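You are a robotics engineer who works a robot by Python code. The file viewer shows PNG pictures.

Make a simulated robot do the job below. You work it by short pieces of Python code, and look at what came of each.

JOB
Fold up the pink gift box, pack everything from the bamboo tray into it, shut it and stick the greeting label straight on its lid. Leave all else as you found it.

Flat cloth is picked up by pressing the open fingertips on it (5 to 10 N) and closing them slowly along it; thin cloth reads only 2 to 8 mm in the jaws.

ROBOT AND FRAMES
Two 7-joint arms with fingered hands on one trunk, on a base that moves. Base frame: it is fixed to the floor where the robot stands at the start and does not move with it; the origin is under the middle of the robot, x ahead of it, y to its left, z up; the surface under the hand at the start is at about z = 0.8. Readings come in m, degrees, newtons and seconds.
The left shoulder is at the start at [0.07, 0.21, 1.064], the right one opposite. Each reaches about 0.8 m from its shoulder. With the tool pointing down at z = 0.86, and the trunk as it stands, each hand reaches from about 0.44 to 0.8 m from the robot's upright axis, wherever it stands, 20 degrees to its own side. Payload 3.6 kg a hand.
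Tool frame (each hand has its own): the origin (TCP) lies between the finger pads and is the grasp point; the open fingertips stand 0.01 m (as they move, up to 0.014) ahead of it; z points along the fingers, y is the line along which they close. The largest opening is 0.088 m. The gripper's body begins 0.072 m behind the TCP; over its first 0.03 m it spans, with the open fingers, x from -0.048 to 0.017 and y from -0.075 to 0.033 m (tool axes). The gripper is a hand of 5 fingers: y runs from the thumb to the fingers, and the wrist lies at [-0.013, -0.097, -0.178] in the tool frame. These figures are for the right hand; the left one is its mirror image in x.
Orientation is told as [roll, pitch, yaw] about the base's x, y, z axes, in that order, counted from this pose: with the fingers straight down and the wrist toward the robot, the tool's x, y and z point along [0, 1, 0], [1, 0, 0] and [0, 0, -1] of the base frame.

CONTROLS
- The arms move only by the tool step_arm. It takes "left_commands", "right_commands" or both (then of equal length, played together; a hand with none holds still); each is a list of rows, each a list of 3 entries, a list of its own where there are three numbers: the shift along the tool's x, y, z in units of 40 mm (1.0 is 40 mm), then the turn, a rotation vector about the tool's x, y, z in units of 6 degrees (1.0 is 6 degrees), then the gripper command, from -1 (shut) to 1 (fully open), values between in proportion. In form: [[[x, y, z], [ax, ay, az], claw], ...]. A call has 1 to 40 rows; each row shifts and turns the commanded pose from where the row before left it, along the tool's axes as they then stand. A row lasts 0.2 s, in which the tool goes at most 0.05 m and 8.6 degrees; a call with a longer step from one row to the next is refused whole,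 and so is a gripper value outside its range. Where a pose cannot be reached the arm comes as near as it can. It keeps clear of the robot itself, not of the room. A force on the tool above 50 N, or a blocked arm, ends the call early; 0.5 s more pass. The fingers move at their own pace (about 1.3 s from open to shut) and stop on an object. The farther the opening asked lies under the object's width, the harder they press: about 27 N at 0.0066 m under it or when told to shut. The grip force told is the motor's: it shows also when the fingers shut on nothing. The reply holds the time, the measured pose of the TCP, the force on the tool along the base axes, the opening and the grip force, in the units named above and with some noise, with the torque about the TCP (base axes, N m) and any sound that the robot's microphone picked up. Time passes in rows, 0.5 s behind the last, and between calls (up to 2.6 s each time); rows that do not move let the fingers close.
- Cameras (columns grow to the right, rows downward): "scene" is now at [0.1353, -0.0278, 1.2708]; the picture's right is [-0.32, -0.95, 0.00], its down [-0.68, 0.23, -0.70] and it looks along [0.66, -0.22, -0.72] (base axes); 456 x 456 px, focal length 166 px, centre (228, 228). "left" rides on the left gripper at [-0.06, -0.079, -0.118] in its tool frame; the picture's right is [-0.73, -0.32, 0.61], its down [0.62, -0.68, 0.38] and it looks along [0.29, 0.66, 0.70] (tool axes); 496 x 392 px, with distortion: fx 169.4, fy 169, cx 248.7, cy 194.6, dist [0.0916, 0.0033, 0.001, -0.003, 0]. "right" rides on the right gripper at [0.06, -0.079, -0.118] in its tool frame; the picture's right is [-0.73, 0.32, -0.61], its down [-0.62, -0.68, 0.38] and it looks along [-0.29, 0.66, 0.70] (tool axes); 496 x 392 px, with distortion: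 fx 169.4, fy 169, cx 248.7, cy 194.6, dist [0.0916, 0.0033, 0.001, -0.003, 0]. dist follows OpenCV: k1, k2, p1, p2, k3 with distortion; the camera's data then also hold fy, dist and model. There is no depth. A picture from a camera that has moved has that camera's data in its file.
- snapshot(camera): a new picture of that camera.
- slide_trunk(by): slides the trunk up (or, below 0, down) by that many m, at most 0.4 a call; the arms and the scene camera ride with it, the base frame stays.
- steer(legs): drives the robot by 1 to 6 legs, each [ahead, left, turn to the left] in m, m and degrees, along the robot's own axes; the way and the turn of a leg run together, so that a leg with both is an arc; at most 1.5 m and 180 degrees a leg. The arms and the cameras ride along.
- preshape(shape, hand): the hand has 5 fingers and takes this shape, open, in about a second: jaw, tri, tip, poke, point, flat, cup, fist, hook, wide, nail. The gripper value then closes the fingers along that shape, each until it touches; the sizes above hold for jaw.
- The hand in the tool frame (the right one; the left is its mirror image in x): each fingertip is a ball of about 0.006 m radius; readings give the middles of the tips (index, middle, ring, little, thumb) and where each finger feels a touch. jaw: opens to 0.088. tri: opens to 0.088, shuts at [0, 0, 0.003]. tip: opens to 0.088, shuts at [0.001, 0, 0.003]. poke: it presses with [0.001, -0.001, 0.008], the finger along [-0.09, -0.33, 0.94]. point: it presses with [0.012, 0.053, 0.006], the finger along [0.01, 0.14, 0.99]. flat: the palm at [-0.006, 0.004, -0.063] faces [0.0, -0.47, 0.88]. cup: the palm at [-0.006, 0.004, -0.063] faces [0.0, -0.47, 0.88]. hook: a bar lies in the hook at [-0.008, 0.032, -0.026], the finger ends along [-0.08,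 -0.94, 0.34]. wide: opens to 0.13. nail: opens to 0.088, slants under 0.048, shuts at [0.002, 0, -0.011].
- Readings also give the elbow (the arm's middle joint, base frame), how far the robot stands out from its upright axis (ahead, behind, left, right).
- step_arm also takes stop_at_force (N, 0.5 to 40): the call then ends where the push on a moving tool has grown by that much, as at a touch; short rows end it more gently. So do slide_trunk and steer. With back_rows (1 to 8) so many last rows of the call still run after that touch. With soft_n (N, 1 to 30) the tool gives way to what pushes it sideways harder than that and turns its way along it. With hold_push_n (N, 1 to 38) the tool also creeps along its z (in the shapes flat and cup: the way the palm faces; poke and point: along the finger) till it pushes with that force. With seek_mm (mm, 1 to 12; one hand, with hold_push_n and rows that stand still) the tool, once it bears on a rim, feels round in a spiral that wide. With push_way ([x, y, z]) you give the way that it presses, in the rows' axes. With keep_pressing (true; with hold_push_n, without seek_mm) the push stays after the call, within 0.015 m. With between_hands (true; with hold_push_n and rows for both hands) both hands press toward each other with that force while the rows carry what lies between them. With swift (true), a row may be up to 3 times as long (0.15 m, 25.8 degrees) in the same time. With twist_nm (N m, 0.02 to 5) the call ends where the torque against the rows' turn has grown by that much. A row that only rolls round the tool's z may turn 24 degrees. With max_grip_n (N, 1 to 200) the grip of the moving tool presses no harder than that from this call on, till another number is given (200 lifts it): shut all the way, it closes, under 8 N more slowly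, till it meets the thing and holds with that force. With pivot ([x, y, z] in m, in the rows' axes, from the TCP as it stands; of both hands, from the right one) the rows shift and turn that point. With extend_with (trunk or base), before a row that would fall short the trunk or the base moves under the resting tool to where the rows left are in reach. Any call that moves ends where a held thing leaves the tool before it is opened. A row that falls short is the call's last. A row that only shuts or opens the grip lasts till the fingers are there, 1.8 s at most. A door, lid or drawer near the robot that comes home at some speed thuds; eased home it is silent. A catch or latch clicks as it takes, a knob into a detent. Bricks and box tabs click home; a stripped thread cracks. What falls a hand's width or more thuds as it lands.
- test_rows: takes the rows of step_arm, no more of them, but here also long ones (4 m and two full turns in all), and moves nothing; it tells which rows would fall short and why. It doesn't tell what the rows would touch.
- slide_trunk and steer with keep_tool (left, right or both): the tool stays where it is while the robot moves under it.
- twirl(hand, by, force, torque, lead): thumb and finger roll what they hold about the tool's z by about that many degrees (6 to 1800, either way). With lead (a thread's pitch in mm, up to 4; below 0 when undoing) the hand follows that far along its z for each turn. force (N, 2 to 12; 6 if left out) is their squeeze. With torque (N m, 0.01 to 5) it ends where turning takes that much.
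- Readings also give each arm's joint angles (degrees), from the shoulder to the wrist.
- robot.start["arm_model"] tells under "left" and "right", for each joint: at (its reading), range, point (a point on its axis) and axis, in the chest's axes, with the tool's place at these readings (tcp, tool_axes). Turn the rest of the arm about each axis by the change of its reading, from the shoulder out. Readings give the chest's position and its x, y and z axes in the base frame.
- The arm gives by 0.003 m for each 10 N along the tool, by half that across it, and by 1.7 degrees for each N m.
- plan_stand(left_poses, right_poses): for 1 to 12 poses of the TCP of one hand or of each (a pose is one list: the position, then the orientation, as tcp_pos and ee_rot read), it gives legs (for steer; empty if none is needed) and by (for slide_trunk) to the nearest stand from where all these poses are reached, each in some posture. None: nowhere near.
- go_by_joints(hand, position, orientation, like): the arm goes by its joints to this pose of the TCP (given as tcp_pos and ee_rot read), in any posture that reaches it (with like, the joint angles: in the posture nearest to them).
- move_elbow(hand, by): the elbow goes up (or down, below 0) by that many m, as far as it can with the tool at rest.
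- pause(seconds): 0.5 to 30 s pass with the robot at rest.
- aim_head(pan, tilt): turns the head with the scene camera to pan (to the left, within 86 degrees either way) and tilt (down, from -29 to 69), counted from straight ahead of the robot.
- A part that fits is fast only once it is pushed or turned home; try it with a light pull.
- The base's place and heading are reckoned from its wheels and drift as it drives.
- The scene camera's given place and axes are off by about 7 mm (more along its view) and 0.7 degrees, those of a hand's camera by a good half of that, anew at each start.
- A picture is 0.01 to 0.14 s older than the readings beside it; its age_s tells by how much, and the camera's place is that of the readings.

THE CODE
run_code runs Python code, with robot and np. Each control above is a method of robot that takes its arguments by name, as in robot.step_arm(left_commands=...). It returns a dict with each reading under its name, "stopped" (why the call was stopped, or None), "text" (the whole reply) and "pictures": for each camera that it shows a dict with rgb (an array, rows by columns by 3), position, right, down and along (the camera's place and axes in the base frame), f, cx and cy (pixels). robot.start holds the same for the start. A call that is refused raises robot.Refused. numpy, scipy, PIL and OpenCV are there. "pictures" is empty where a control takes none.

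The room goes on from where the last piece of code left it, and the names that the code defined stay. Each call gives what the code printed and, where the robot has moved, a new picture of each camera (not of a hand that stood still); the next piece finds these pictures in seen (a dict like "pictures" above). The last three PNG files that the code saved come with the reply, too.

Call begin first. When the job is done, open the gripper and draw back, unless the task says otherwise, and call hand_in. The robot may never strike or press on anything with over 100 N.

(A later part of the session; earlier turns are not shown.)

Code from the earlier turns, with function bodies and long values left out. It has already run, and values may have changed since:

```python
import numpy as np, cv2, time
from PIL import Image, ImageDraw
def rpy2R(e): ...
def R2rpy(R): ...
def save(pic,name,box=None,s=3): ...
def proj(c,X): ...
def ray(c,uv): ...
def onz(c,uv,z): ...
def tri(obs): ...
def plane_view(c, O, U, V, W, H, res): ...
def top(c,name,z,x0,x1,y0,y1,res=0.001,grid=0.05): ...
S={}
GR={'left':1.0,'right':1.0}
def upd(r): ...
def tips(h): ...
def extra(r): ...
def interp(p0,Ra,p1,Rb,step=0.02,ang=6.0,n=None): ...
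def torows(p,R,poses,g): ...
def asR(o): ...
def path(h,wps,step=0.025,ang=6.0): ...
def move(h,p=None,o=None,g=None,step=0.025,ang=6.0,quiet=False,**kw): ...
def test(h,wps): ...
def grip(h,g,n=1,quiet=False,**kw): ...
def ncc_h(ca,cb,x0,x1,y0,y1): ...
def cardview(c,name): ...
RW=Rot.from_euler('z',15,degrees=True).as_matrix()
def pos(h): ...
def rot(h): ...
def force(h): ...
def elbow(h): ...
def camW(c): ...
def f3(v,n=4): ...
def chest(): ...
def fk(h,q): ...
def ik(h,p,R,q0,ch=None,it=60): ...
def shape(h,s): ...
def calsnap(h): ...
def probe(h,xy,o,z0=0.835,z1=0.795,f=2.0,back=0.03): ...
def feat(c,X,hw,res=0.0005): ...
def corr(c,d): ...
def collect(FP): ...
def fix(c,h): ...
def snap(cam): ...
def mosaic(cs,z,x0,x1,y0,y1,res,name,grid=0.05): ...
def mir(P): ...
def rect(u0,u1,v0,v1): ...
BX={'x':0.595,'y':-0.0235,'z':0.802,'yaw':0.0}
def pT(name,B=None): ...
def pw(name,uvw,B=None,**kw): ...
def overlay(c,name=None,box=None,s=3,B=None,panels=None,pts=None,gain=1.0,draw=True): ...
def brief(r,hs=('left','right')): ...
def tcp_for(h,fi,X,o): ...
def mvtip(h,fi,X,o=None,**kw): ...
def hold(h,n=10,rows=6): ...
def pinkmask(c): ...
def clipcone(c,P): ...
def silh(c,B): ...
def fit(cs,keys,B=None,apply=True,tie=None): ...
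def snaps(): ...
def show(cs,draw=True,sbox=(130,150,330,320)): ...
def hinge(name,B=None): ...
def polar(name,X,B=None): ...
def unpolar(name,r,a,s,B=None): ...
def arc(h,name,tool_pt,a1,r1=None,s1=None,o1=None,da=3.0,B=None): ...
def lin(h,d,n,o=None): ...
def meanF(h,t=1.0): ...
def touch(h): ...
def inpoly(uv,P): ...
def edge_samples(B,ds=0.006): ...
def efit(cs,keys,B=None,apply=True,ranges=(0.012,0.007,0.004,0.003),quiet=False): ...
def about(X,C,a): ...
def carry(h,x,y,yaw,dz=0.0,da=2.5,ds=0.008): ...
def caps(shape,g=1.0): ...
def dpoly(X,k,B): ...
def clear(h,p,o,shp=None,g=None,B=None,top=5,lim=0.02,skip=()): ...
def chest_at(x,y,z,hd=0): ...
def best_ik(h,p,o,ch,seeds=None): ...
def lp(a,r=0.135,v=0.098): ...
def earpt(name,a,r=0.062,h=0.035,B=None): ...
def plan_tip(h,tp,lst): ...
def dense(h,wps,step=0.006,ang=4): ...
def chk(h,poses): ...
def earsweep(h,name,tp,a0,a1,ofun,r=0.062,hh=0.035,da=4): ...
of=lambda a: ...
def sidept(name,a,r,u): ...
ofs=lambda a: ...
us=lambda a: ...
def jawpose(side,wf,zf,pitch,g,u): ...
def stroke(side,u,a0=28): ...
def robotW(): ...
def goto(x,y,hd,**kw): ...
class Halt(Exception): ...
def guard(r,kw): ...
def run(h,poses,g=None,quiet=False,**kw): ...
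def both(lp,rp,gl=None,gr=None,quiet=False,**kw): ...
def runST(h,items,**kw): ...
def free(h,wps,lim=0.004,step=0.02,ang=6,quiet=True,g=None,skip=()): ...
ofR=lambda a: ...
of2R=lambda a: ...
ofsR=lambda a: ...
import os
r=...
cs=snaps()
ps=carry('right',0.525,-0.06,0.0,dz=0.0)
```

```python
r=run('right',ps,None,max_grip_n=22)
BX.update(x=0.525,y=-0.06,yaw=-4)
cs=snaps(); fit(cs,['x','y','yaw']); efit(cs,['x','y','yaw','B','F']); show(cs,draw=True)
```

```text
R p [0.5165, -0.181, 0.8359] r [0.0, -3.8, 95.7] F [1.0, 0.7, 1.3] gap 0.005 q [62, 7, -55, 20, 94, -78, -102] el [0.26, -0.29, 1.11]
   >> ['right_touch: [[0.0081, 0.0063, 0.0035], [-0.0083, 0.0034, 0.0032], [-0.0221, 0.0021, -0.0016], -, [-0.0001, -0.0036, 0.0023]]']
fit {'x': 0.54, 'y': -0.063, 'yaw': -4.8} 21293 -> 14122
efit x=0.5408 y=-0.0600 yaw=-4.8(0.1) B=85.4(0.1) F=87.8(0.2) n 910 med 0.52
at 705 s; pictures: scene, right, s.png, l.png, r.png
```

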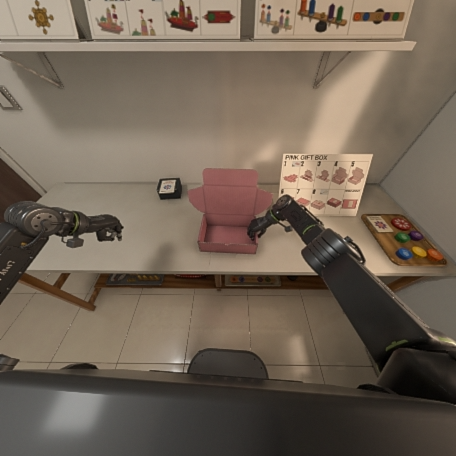

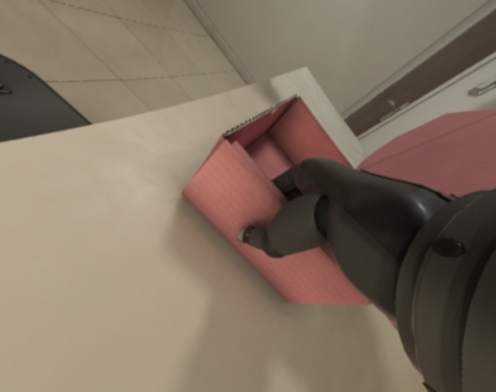

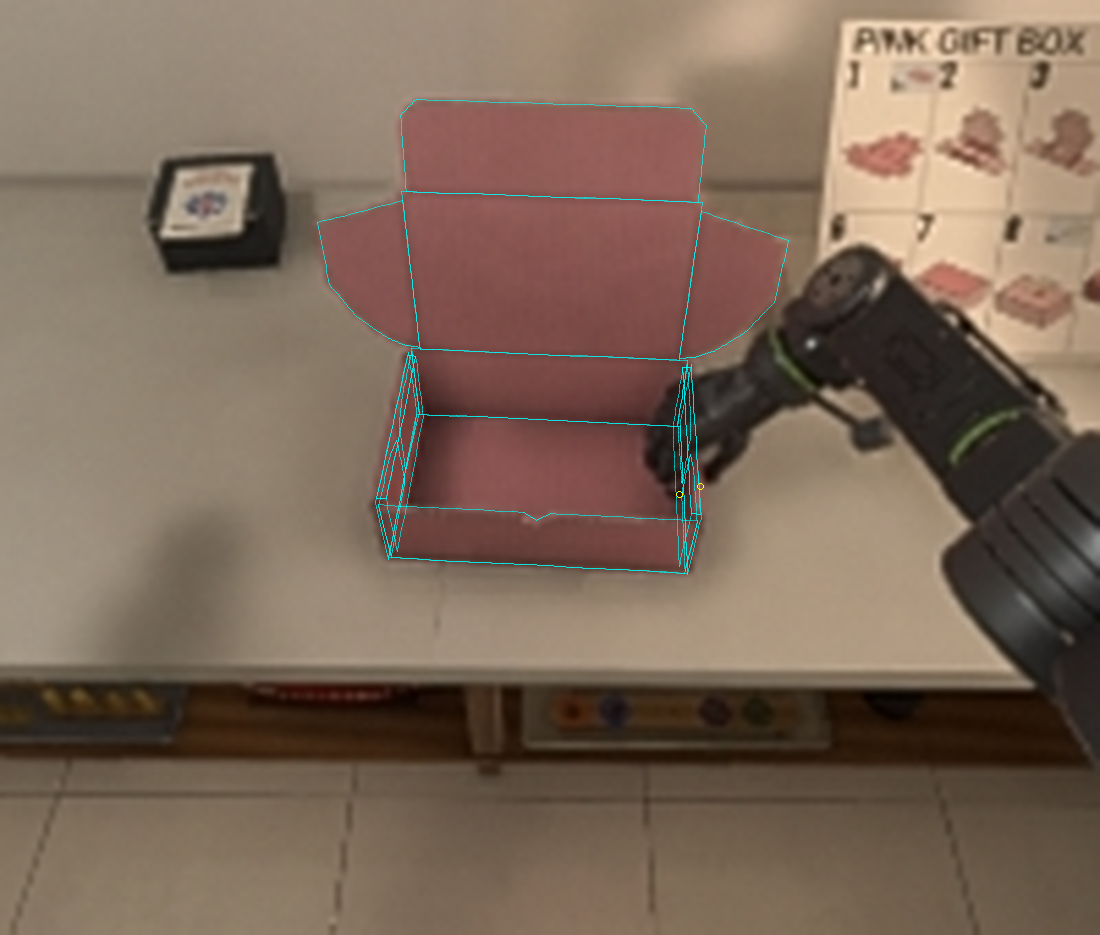

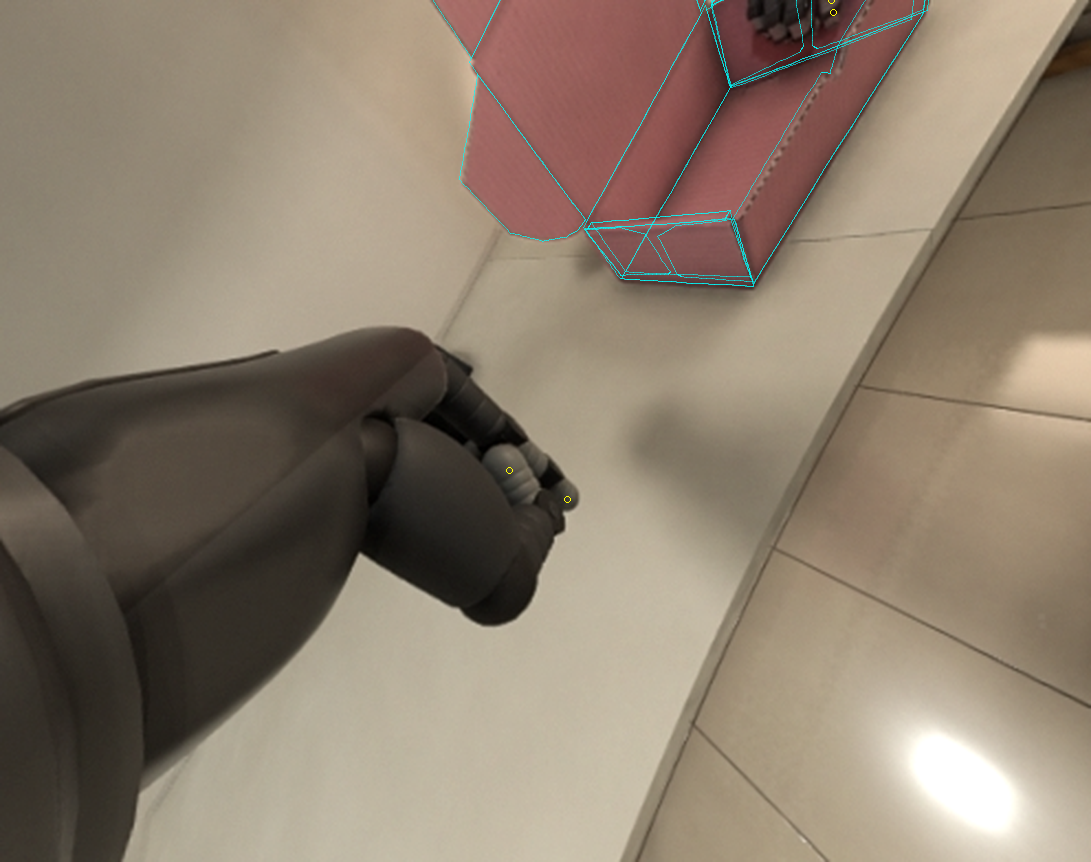

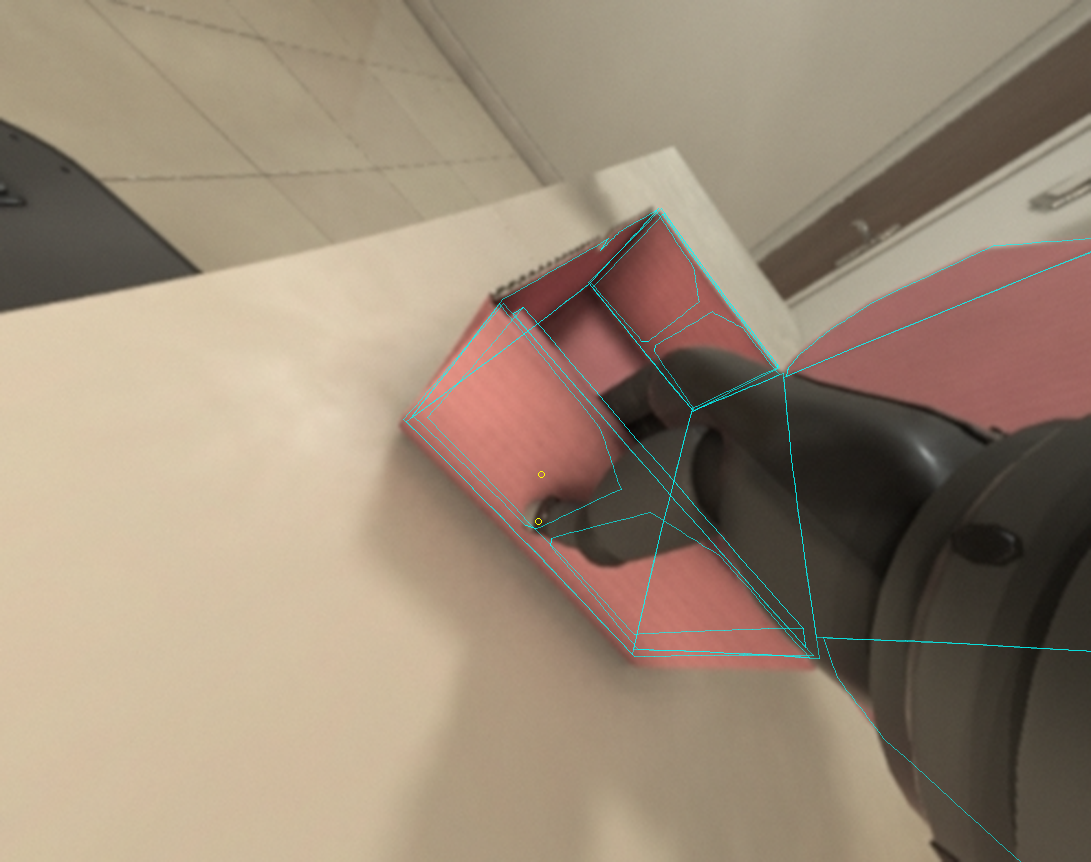

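```python
grip('right',-0.1,4)
print(clear('right',pos('right'),rot('right'))[:4])
free('right',[(pos('right')+[-0.005,0,0.085],rot('right')),(np.array([0.42,-0.24,0.96]),[0,-4,70]),(np.array([0.38,-0.35,1.0]),[0,-10,10])],lim=0.003)
r=upd(robot.aim_head(pan=-45,tilt=45))
cs=snaps(); efit(cs,['x','y','yaw']); save(cs[0]['rgb'],'a.png',2.5) if False else None
import inspect
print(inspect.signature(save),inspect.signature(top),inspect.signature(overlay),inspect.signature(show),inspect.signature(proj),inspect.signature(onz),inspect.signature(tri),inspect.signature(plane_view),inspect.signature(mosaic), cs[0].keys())
```

```text
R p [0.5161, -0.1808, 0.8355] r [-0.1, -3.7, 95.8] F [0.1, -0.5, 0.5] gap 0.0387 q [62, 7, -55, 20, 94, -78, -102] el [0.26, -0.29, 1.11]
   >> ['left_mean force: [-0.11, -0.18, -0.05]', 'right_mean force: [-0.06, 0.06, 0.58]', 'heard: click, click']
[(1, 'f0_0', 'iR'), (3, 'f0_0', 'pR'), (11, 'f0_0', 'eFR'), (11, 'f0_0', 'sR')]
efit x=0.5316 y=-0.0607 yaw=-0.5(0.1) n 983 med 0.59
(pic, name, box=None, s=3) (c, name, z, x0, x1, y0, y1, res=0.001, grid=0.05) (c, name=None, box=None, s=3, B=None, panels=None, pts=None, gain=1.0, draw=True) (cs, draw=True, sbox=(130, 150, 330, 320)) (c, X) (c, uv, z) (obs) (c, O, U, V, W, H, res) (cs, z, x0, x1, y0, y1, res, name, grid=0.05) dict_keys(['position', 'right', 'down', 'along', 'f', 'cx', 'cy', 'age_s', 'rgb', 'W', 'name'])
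at 714 s; pictures: scene, right
```

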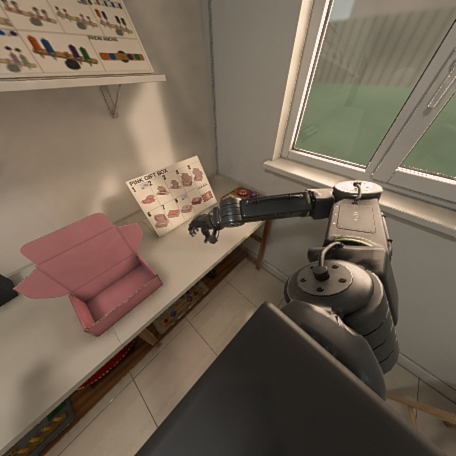

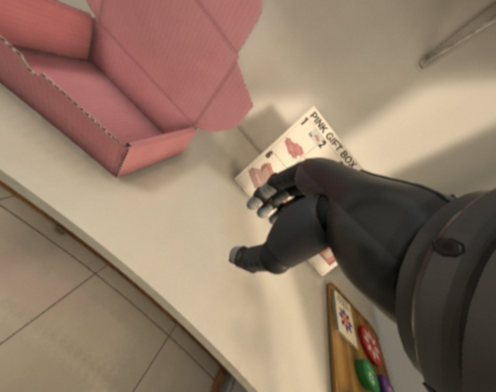

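```python
overlay(cs[0],'a.png',box=(0,200,180,345),s=6,draw=False)
overlay(cs[2],'b.png',box=(0,0,270,190),s=4,draw=False)
overlay(cs[1],'c.png',box=(180,0,460,160),s=4,draw=False)
```

```text
at 714 s; pictures: a.png, b.png, c.png
```

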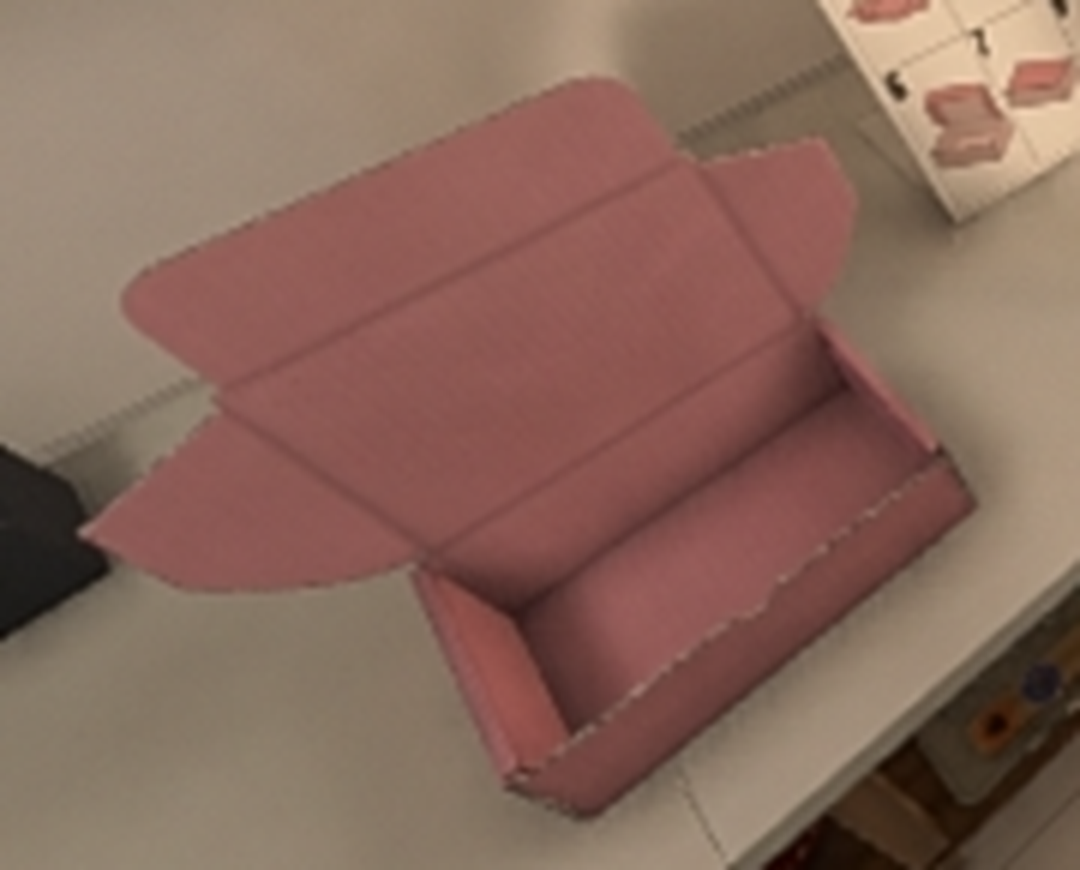

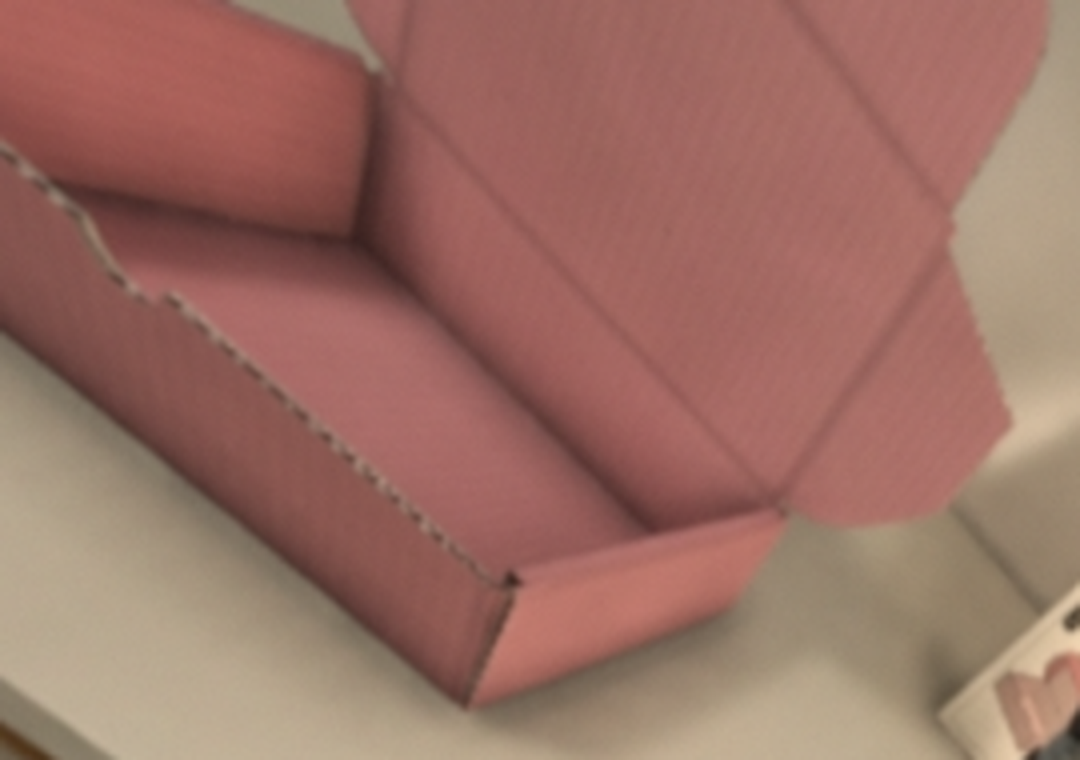

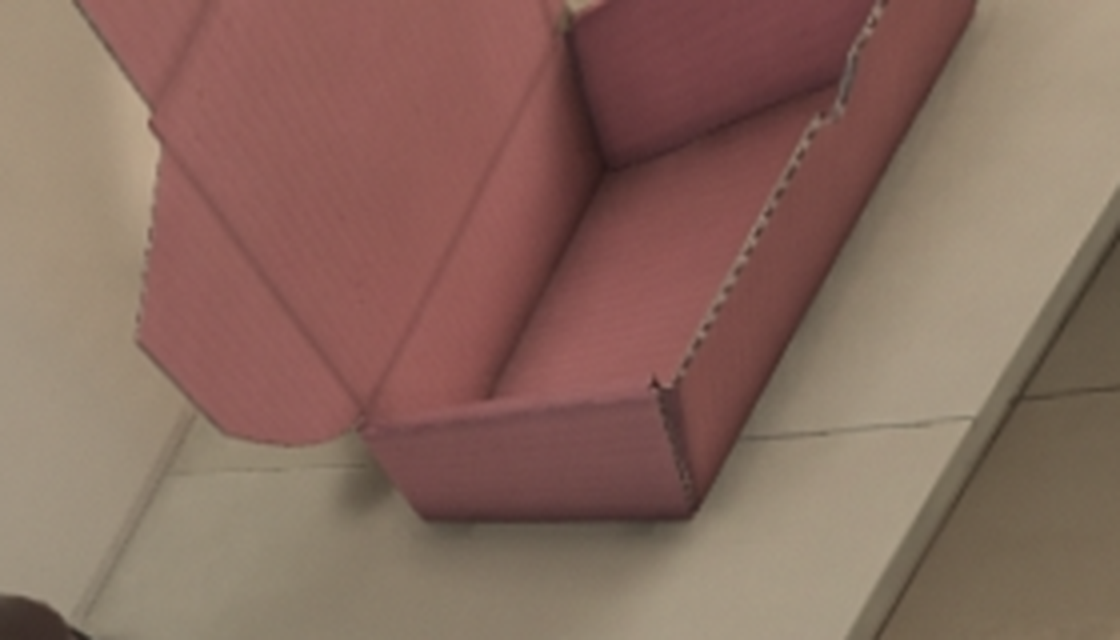

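```python
print(r['text'])
print(f3(pos('left')),f3(pos('right')))
```

```text
time: 713.6
left_tcp_pos: [0.4649, 0.1847, 1.002]
left_ee_rot: [0.2, 0.2, -45.0]
left_wrist_force: [-0.1, 0.1, 0.1]
left_moment: [0.0, 0.01, -0.02]
left_finger_gap: 0.0003
left_grip_force: 0.1
left_shape: poke
left_fingertips: [[-0.0017, -0.001, 0.0019], [0.0069, -0.0034, -0.0395], [0.0212, -0.0058, -0.0463], [0.0316, -0.007, -0.0513], [-0.0047, -0.0026, -0.0335]]
left_joint angles: [-5.5, 61.0, 14.3, 116.7, -108.7, 72.4, 172.0]
left_elbow: [0.1661, 0.4108, 1.0972]
right_tcp_pos: [0.2754, -0.439, 1.0012]
right_ee_rot: [0.1, -9.7, -5.1]
right_wrist_force: [-0.9, 0.0, 0.3]
right_moment: [0.03, 0.05, 0.0]
right_finger_gap: 0.0387
right_grip_force: 0.0
right_shape: jaw
right_fingertips: [[0.0051, 0.0261, 0.0028], [-0.0087, 0.0261, 0.003], [-0.0225, 0.0263, -0.0003], [-0.036, 0.028, -0.0095], [-0.0003, -0.0255, 0.0032]]
right_joint angles: [51.9, 82.4, -66.7, 128.3, 44.1, -44.2, 47.9]
right_elbow: [-0.1243, -0.5435, 1.2077]
trunk travel left (down, up): [-0.776, 0.164]
robot x, y, heading: [-0.0775, -0.0196, -19.2]
stands out: [0.523, 0.267, 0.555, 0.579]
chest position: [-0.0745, -0.0195, 1.2412]
chest axes: [[0.9433, -0.3319, -0.0016], [0.3319, 0.9433, -0.0001], [0.0016, -0.0005, 1.0]]
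head pan, tilt: [-45.0, 45.0]
[0.4013, 0.2987, 1.002] [0.3796, -0.3528, 1.0012]
at 714 s; pictures: none, as the robot has not moved
```

```python
free('left',[(np.array([0.32,0.33,0.98]),[0,-10,-20])])
free('right',[(np.array([0.36,-0.22,1.0]),[0,-20,25])])
goto(-0.03,-0.52,-4.2)
r=upd(robot.aim_head(pan=-25,tilt=42))
cs=snaps(); save(cs[0]['rgb'] if False else cs[0],'a.png',s=2) 
top(cs[0],'b.png',0.81,0.35,0.85,-1.2,-0.6,0.0006)
```

```text
robot [-0.034, -0.522, -4.7] None chest [-0.031, -0.523, 1.239]
at 722 s; pictures: scene, right, left, a.png, b.png
```

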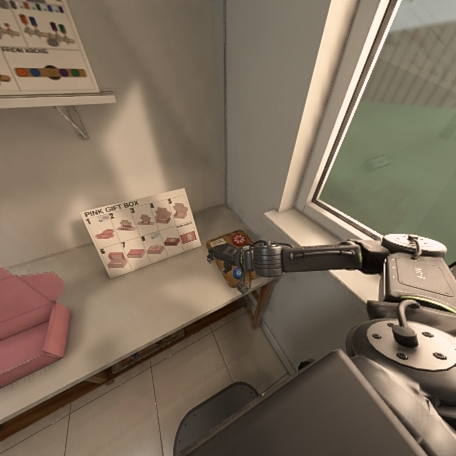

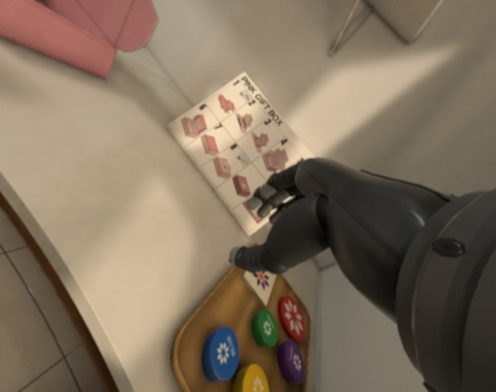

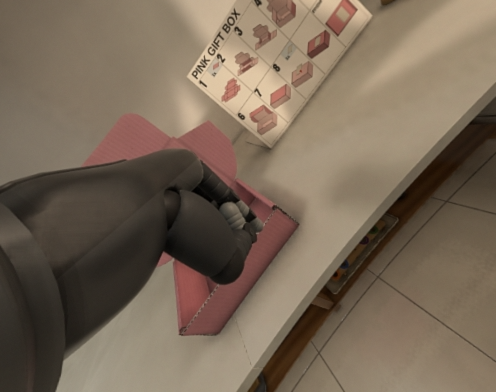

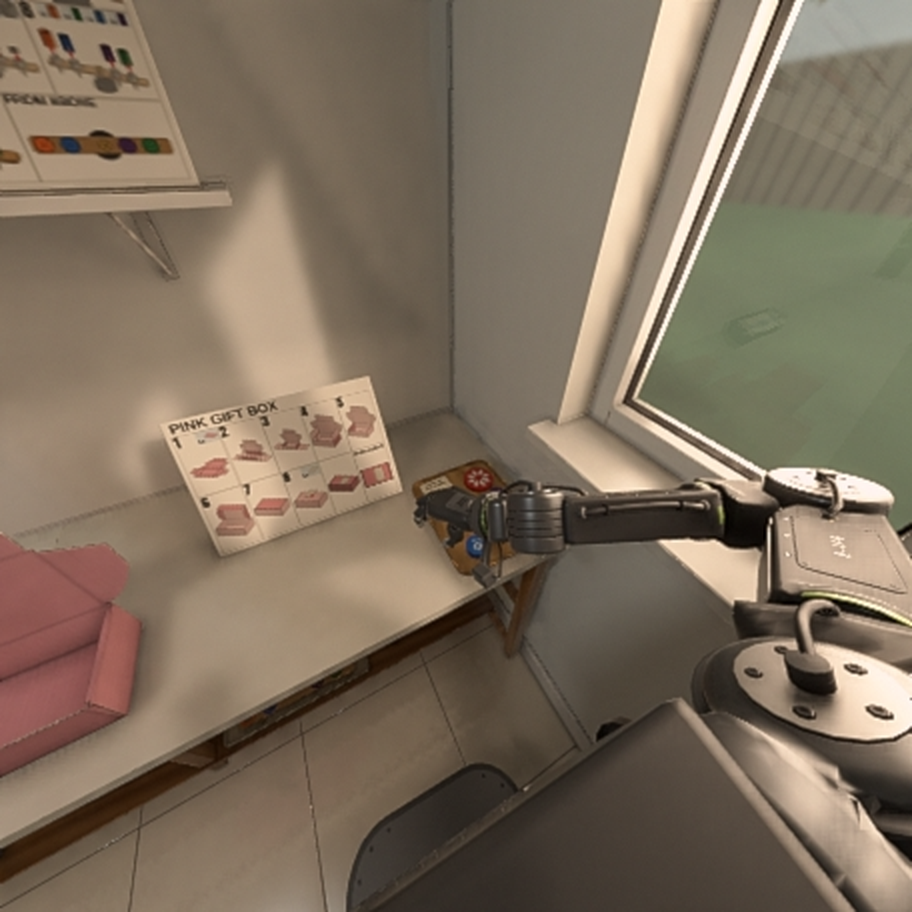

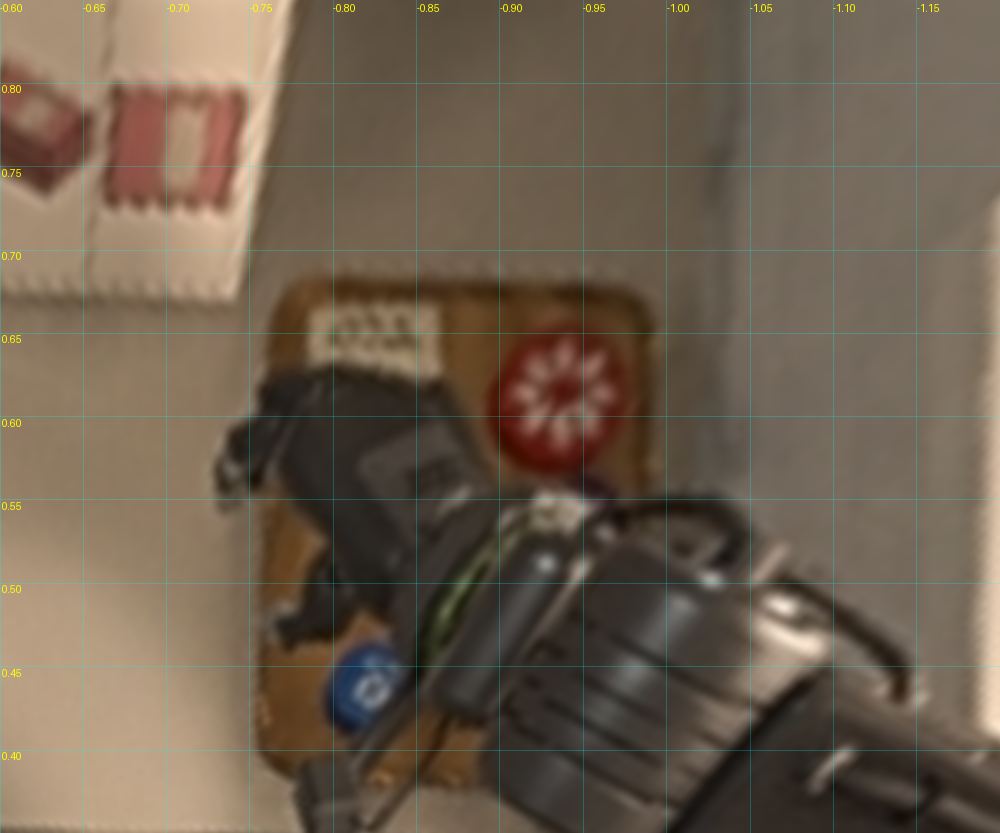

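```python
c=cs[0]
for uv in [(262,326),(289,373),(258,328)]: print('floor',f3(onz(c,uv,0.0),3))
for uv in [(227,205),(275,280),(250,232)]: print('table',f3(onz(c,uv,0.8),3))
print(S['right_elbow'],RW@np.array(S['right_elbow']),S['stands out'] if 'stands out' in S else [k for k in S])
c_old=c
print(os.listdir('pics')[-12:])
```

```text
floor [0.369, -1.038, 0.0]
floor [0.057, -1.018, 0.0]
floor [0.373, -1.002, 0.0]
table [0.946, -1.047, 0.8]
table [0.334, -0.945, 0.8]
table [0.64, -1.027, 0.8]
[-0.1685, -1.0158, 1.1622] [ 0.10014988 -1.02479846  1.1622    ] [0.488, 0.267, 0.504, 0.556]
['691_scene.json', '161_left.json', '530_right.png', '502_scene.png', '134_left.json', '298_scene.json', '374_right.png', '012_scene.json', '279_left.json', '084_left.png', '636_scene.png', '588_left.json']
at 722 s; pictures: none, as the robot has not moved
```

```python
import json,glob
fs=sorted(glob.glob('pics/*_scene.json'))
def loadpic(f,name):
    d=json.load(open(f)); c={k:(np.array(v) if isinstance(v,list) else v) for k,v in d.items()}
    c['rgb']=np.array(Image.open(f.replace('.json','.png')).convert('RGB')); return fix(c,name)
for f in fs[-6:]:
    d=json.load(open(f)); print(f,d['position'],d['along'])
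cA=loadpic(fs[-3],'scene') if abs(json.load(open(fs[-3]))['along'][1])>0.4 else None
save(cA,'a.png',box=(200,80,456,280),s=4); save(cs[0],'b.png',box=(200,120,456,320),s=4)
```

```text
pics/697_scene.json [0.0542, -0.0575, 1.4398] [0.6141, -0.182, -0.768]
pics/700_scene.json [0.0542, -0.0575, 1.4398] [0.6141, -0.182, -0.768]
pics/705_scene.json [0.0112, -0.1135, 1.449] [0.3043, -0.6373, -0.708]
pics/708_scene.json [0.0112, -0.1135, 1.449] [0.3043, -0.6373, -0.708]
pics/715_scene.json [-0.0552, -0.5757, 1.451] [0.5282, -0.5208, -0.6707]
pics/718_scene.json [-0.0552, -0.5757, 1.451] [0.5282, -0.5208, -0.6707]
at 722 s; pictures: a.png, b.png
```

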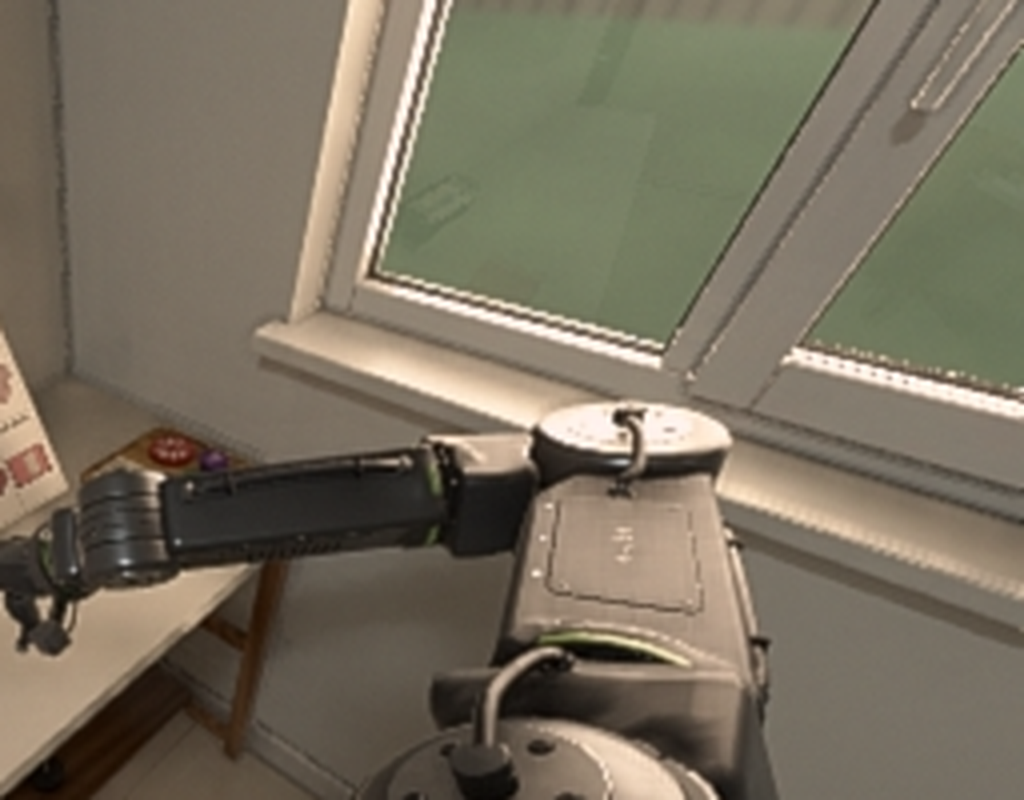

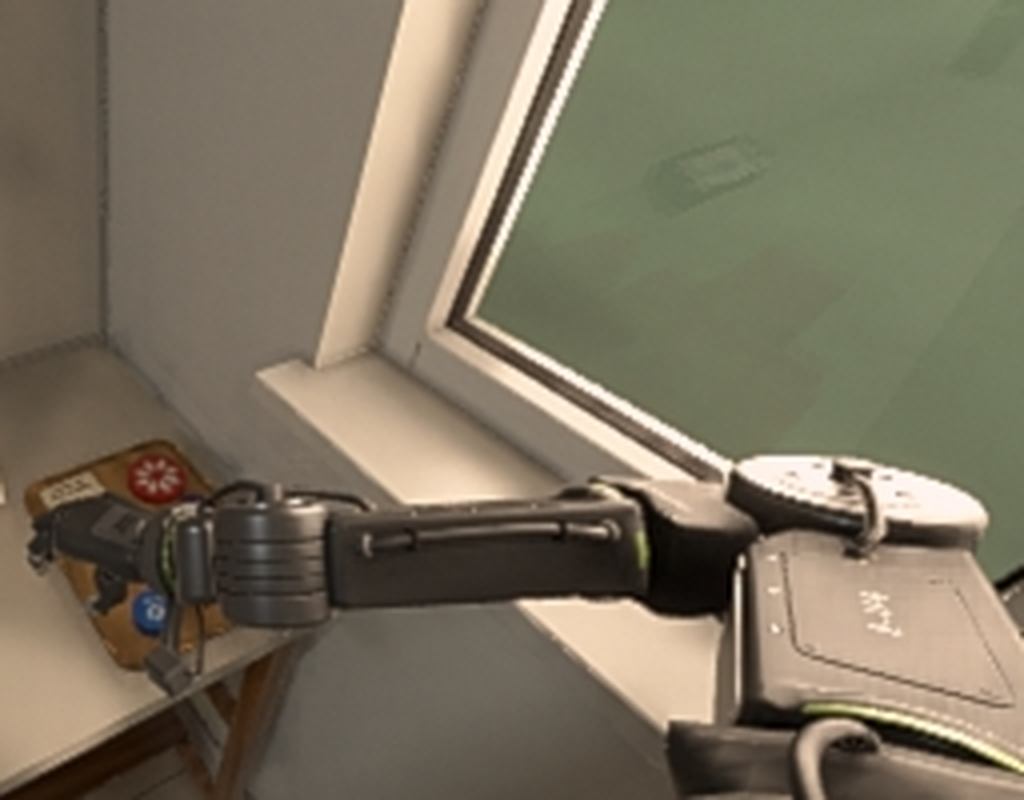

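```python
def A_(u,v): return (cA,np.array([200+u/4,80+v/4]))
def B_(u,v): return (cs[0],np.array([200+u/4,120+v/4]))
for n,a,b in [('sill corner',(256,332),(256,375)),('niche corner',(290,322),(316,368)),('frame corner',(324,308),(374,348)),('glass corner',(384,268),(468,315)),('room corner',(70,372),(104,338)),('red',(172,449),(157,474))]:
    X,e=tri([A_(*a),B_(*b)]); print(n,f3(X,3),e)
X,e=tri([A_(256,332),B_(256,375)])
print('sill front edge',f3(onz(cs[0],(200+520/4,120+603/4),X[2]),3),f3(onz(cs[0],(200+665/4,120+735/4),X[2]),3))
```

```text
sill corner [0.506, -0.979, 1.035] [array([0., 0.]), array([-0., -0.])]
niche corner [0.485, -1.042, 1.035] [array([0.1, 0.1]), array([-0.1, -0.2])]
frame corner [0.469, -1.11, 1.043] [array([-0.3, -0.4]), array([0.4, 0.7])]
glass corner [0.409, -1.152, 1.104] [array([-0.3, -0.4]), array([0.4, 0.6])]
room corner [0.954, -1.042, 0.803] [array([0.1, 0.2]), array([-0.1, -0.3])]
red [0.613, -0.938, 0.813] [array([-0.2, -0.2]), array([0.2, 0.3])]
sill front edge [0.192, -0.972, 1.035] [0.085, -0.965, 1.035]
at 722 s; pictures: none, as the robot has not moved
```

```python
goto(-0.034,-0.33,-4.7)
print(f3(pos('left')),f3(pos('right')),S['right_joint angles'])
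r=upd(robot.move_elbow(hand='right',by=-0.15)); print(r['stopped'],f3(RW@np.array(S['right_elbow']),3),S['stands out'],S['right_joint angles'])
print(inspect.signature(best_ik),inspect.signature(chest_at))
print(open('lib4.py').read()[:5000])
```

```text
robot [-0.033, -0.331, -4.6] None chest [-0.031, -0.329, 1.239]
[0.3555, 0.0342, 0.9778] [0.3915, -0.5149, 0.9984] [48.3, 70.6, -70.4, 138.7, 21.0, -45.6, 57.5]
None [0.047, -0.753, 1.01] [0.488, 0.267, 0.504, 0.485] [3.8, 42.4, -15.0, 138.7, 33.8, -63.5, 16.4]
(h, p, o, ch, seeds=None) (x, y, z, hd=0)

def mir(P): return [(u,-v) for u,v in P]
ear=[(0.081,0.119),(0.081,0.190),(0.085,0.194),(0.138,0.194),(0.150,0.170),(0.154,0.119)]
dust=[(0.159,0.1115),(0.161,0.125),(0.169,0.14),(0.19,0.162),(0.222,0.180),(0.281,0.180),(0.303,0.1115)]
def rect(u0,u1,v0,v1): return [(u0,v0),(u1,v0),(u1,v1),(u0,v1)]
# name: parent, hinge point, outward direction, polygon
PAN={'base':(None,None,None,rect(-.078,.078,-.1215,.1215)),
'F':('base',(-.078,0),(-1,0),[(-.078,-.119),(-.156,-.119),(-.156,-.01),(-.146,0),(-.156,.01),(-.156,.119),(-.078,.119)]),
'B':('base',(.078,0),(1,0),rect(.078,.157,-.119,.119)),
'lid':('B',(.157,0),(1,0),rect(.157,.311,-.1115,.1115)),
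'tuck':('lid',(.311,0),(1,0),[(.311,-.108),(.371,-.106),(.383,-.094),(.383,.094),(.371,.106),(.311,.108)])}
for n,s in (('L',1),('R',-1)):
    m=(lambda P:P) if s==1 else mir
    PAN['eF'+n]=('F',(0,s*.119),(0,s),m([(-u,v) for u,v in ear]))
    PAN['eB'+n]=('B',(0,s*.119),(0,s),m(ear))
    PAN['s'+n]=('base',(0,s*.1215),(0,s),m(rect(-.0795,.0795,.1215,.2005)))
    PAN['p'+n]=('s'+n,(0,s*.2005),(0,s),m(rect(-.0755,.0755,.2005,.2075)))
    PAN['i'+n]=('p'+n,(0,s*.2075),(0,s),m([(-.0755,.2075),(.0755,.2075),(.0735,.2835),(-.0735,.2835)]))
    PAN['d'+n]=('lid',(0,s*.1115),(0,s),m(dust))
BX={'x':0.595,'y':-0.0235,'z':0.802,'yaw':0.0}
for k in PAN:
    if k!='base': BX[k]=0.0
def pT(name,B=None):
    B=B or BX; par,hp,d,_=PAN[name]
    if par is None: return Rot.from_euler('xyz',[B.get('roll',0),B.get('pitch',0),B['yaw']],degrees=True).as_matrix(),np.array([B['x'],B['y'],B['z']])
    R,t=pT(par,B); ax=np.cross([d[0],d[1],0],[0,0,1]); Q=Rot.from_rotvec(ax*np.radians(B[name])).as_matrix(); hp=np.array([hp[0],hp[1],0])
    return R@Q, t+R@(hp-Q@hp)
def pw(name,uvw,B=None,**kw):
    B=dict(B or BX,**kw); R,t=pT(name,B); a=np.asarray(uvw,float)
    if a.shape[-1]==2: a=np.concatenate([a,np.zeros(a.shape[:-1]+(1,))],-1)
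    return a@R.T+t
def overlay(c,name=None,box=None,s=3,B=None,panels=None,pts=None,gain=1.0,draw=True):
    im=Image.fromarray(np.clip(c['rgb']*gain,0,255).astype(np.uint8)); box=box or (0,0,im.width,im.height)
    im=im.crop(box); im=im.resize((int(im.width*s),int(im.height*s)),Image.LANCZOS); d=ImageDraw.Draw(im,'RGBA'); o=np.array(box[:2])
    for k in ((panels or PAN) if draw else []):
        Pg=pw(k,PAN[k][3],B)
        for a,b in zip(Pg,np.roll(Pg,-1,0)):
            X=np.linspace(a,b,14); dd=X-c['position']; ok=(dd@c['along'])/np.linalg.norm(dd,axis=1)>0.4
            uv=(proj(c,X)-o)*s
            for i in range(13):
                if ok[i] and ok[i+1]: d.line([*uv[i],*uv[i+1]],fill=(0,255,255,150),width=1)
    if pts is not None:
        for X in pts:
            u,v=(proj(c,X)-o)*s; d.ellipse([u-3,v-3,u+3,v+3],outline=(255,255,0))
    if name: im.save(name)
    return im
at 725 s; pictures: scene, right, left
```

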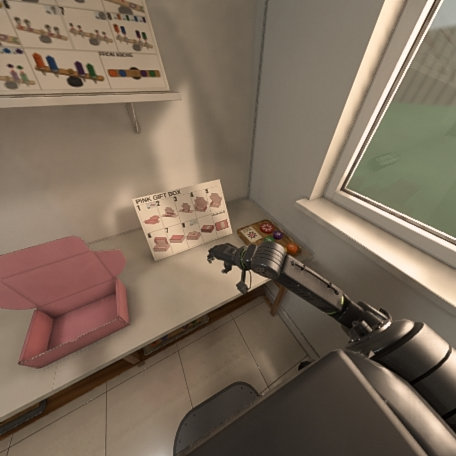

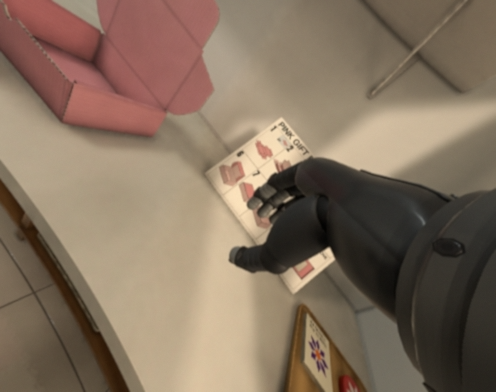

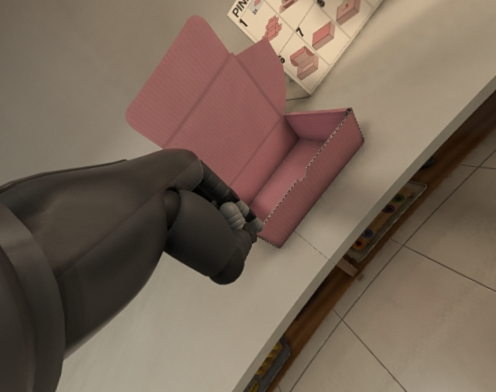

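```python
def dbox(X,lo,hi):
    return np.linalg.norm(np.maximum(np.maximum(np.array(lo)-X,X-np.array(hi)),0),axis=1)
def room_d(X):
    out={}
    out['wallR']=np.minimum(dbox(X,[0.485,-3,0],[2,-1.035,3]),np.minimum(dbox(X,[-2,-3,0],[2,-1.025,1.035]),dbox(X,[-2,-3,0],[2,-1.09,3])))
    out['sill']=dbox(X,[-2,-2,0.995],[0.51,-0.965,1.04])
    out['wallB']=np.maximum(0.955-X[:,0],0)
    a=np.radians(30); Rc=np.array([[np.cos(a),0,-np.sin(a)],[0,1,0],[np.sin(a),0,np.cos(a)]])
    L=(X-np.array([0.675,0,0.8]))@Rc.T
    out['card']=dbox(L,[0,-0.745,0],[0.2,-0.32,0.31])
    return out
def room(h,p,o,shp=None,g=None,lim=0.02):
    R=asR(o); C=caps(shp or S[h+'_shape'],GR[h] if g is None else g); sx=np.array([1 if h=='right' else -1,1,1]); names=list(C)
    X=np.concatenate([np.linspace(C[n][0],C[n][1],6) for n in names])*sx@R.T+p; rr=np.repeat([C[n][2] for n in names],6); out=[]
    for k,d in room_d(X).items():
        d=d-rr; j=np.argmin(d)
        if d[j]<lim: out.append((round(float(d[j])*1000),names[j//6],k))
    return sorted(out)
def free2(h,wps,lim=0.004,rlim=0.012,**kw):
    bad=[(i,c[0]) for i,(p,o) in enumerate(path(h,wps,0.01,4)) for c in [room(h,p,o,lim=rlim,g=kw.get('g'))] if c]
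    if bad: raise Halt('room '+str(bad[:6]))
    return free(h,wps,lim,**kw)
goto(0.02,-0.37,-4.6)
r=upd(robot.slide_trunk(by=-0.04))
print(f3(pos('right')),f3(pos('left')))
free2('right',[(np.array([0.44,-0.68,0.98]),[0,-10,-20]),(np.array([0.43,-0.78,0.95]),[0,-10,-65])])
print(f3(elbow('right'),3),S['right_joint angles'])
cs=snaps(); save(cs[2],'a.png',s=2.2); top(cs[2],'b.png',0.815,0.36,0.70,-1.02,-0.72,0.00035)
```

```text
robot [0.019, -0.367, -4.6] None chest [0.019, -0.369, 1.237]
[0.4431, -0.5556, 0.9593] [0.4073, -0.0065, 0.9389]
Traceback (most recent call last):
  File "code101", line 26, in <module>
    free2('right',[(np.array([0.44,-0.68,0.98]),[0,-10,-20]),(np.array([0.43,-0.78,0.95]),[0,-10,-65])])
    ~~~~~^^^^^^^^^^^^^^^^^^^^^^^^^^^^^^^^^^^^^^^^^^^^^^^^^^^^^^^^^^^^^^^^^^^^^^^^^^^^^^^^^^^^^^^^^^^^^^^
  File "code101", line 22, in free2
    return free(h,wps,lim,**kw)
  File "code66", line 7, in free
    if not t.startswith('every'): raise Halt(t[:400])
                                  ^^^^^^^^^^^^^^^^^^^
Halt: right hand would fall short: row 8, 9, 10 (row 8: joint 3, 6 at its end (1 is at the shoulder); short by 0.005 m and 3.0 degrees; another posture of the arm reaches the last pose; with extend_with the robot looks for a place from which the rows are in reach)
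right fingertips at the last pose, as now bent (base frame): [[0.224, -0.89, 0.951], [0.21, -0.892, 0.951], [0.196, -0.894, 0.954], [0.183, -
at 728 s; pictures: scene, right, left
```

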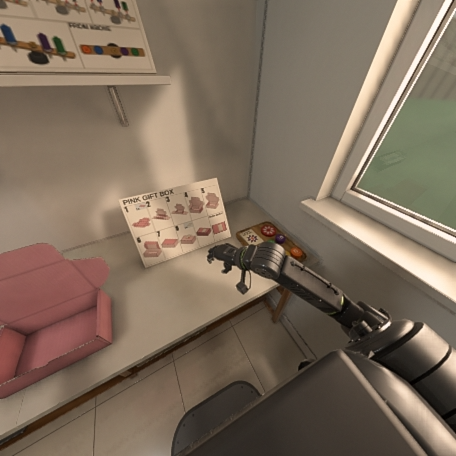

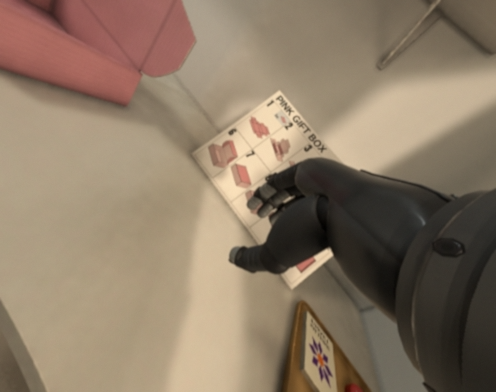

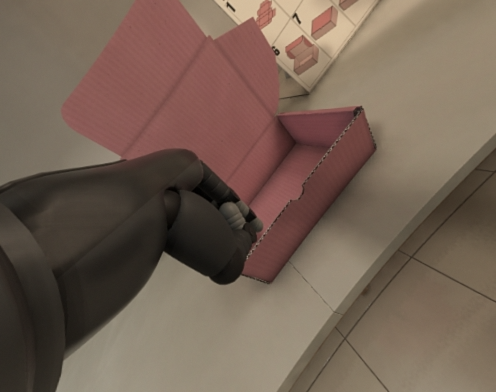

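```python
q0=S['right_joint angles']; print(q0,chest()[0])
for cz in (1.12,1.2,1.28):
  for (x,y,hd) in ((0.03,-0.38,-5),(0.05,-0.38,-25)):
    ch=chest_at(x,y,cz,hd); print('chest',cz,x,y,hd)
    for P_ in ([0.44,-0.82,0.82],[0.43,-0.94,0.82],[0.61,-0.94,0.82],[0.62,-0.82,0.82]):
        out=[]
        for yw in (-120,-90,-60,-30,0,30):
            m,q,pts=best_ik('right',np.array(P_),[0,0,yw],ch)
            out.append('%d:%s'%(yw,'-' if q is None else '%d'%m))
        print('  ',P_,out)
```

```text
[3.7, 42.4, -15.3, 138.7, 33.4, -63.4, 16.4] [ 0.01894371 -0.37052225  1.1982    ]
chest 1.12 0.03 -0.38 -5
   [0.44, -0.82, 0.82] ['-120:-', '-90:1', '-60:1', '-30:23', '0:30', '30:41']
   [0.43, -0.94, 0.82] ['-120:1', '-90:4', '-60:16', '-30:41', '0:51', '30:34']
   [0.61, -0.94, 0.82] ['-120:-', '-90:17', '-60:22', '-30:41', '0:40', '30:-']
   [0.62, -0.82, 0.82] ['-120:-', '-90:2', '-60:7', '-30:28', '0:43', '30:36']
chest 1.12 0.05 -0.38 -25
   [0.44, -0.82, 0.82] ['-120:1', '-90:1', '-60:1', '-30:19', '0:40', '30:40']
   [0.43, -0.94, 0.82] ['-120:1', '-90:2', '-60:11', '-30:36', '0:45', '30:31']
   [0.61, -0.94, 0.82] ['-120:-', '-90:-', '-60:9', '-30:24', '0:-', '30:-']
   [0.62, -0.82, 0.82] ['-120:-', '-90:-', '-60:12', '-30:33', '0:44', '30:9']
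chest 1.2 0.03 -0.38 -5
   [0.44, -0.82, 0.82] ['-120:1', '-90:2', '-60:4', '-30:29', '0:38', '30:49']
   [0.43, -0.94, 0.82] ['-120:2', '-90:12', '-60:24', '-30:49', '0:59', '30:25']
   [0.61, -0.94, 0.82] ['-120:-', '-90:-', '-60:29', '-30:43', '0:20', '30:-']
   [0.62, -0.82, 0.82] ['-120:-', '-90:11', '-60:13', '-30:36', '0:51', '30:37']
chest 1.2 0.05 -0.38 -25
   [0.44, -0.82, 0.82] ['-120:1', '-90:1', '-60:1', '-30:25', '0:45', '30:47']
   [0.43, -0.94, 0.82] ['-120:1', '-90:4', '-60:18', '-30:43', '0:49', '30:34']
   [0.61, -0.94, 0.82] ['-120:-', '-90:-', '-60:-', '-30:-', '0:-', '30:-']
   [0.62, -0.82, 0.82] ['-120:-', '-90:-', '-60:22', '-30:39', '0:32', '30:-']
chest 1.28 0.03 -0.38 -5
   [0.44, -0.82, 0.82] ['-120:2', '-90:4', '-60:10', '-30:35', '0:51', '30:42']
   [0.43, -0.94, 0.82] ['-120:12', '-90:13', '-60:30', '-30:56', '0:49', '30:30']
   [0.61, -0.94, 0.82] ['-120:-', '-90:-', '-60:-', '-30:-', '0:-', '30:-']
   [0.62, -0.82, 0.82] ['-120:-', '-90:-', '-60:23', '-30:44', '0:41', '30:-']
chest 1.28 0.05 -0.38 -25
   [0.44, -0.82, 0.82] ['-120:1', '-90:6', '-60:10', '-30:32', '0:53', '30:51']
   [0.43, -0.94, 0.82] ['-120:9', '-90:11', '-60:25', '-30:51', '0:56', '30:30']
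   [0.61, -0.94, 0.82] ['-120:-', '-90:-', '-60:-', '-30:-', '0:-', '30:-']
   [0.62, -0.82, 0.82] ['-120:-', '-90:-', '-60:-', '-30:-', '0:-', '30:-']
at 728 s; pictures: none, as the robot has not moved
```

```python
free2('right',[(np.array([0.44,-0.72,0.97]),[0,-12,-5]),(np.array([0.45,-0.86,0.95]),[0,-12,-40])])
print(f3(elbow('right'),3),S['right_joint angles'])
cT1=snap('right'); save(cT1,'a.png',s=2.2); top(cT1,'b.png',0.815,0.36,0.70,-1.02,-0.72,0.00035)
```

```text
[0.062, -0.873, 1.092] [-7.6, 70.3, 1.7, 120.4, 25.2, -73.4, 68.6]
at 732 s; pictures: scene, right, a.png, b.png
```

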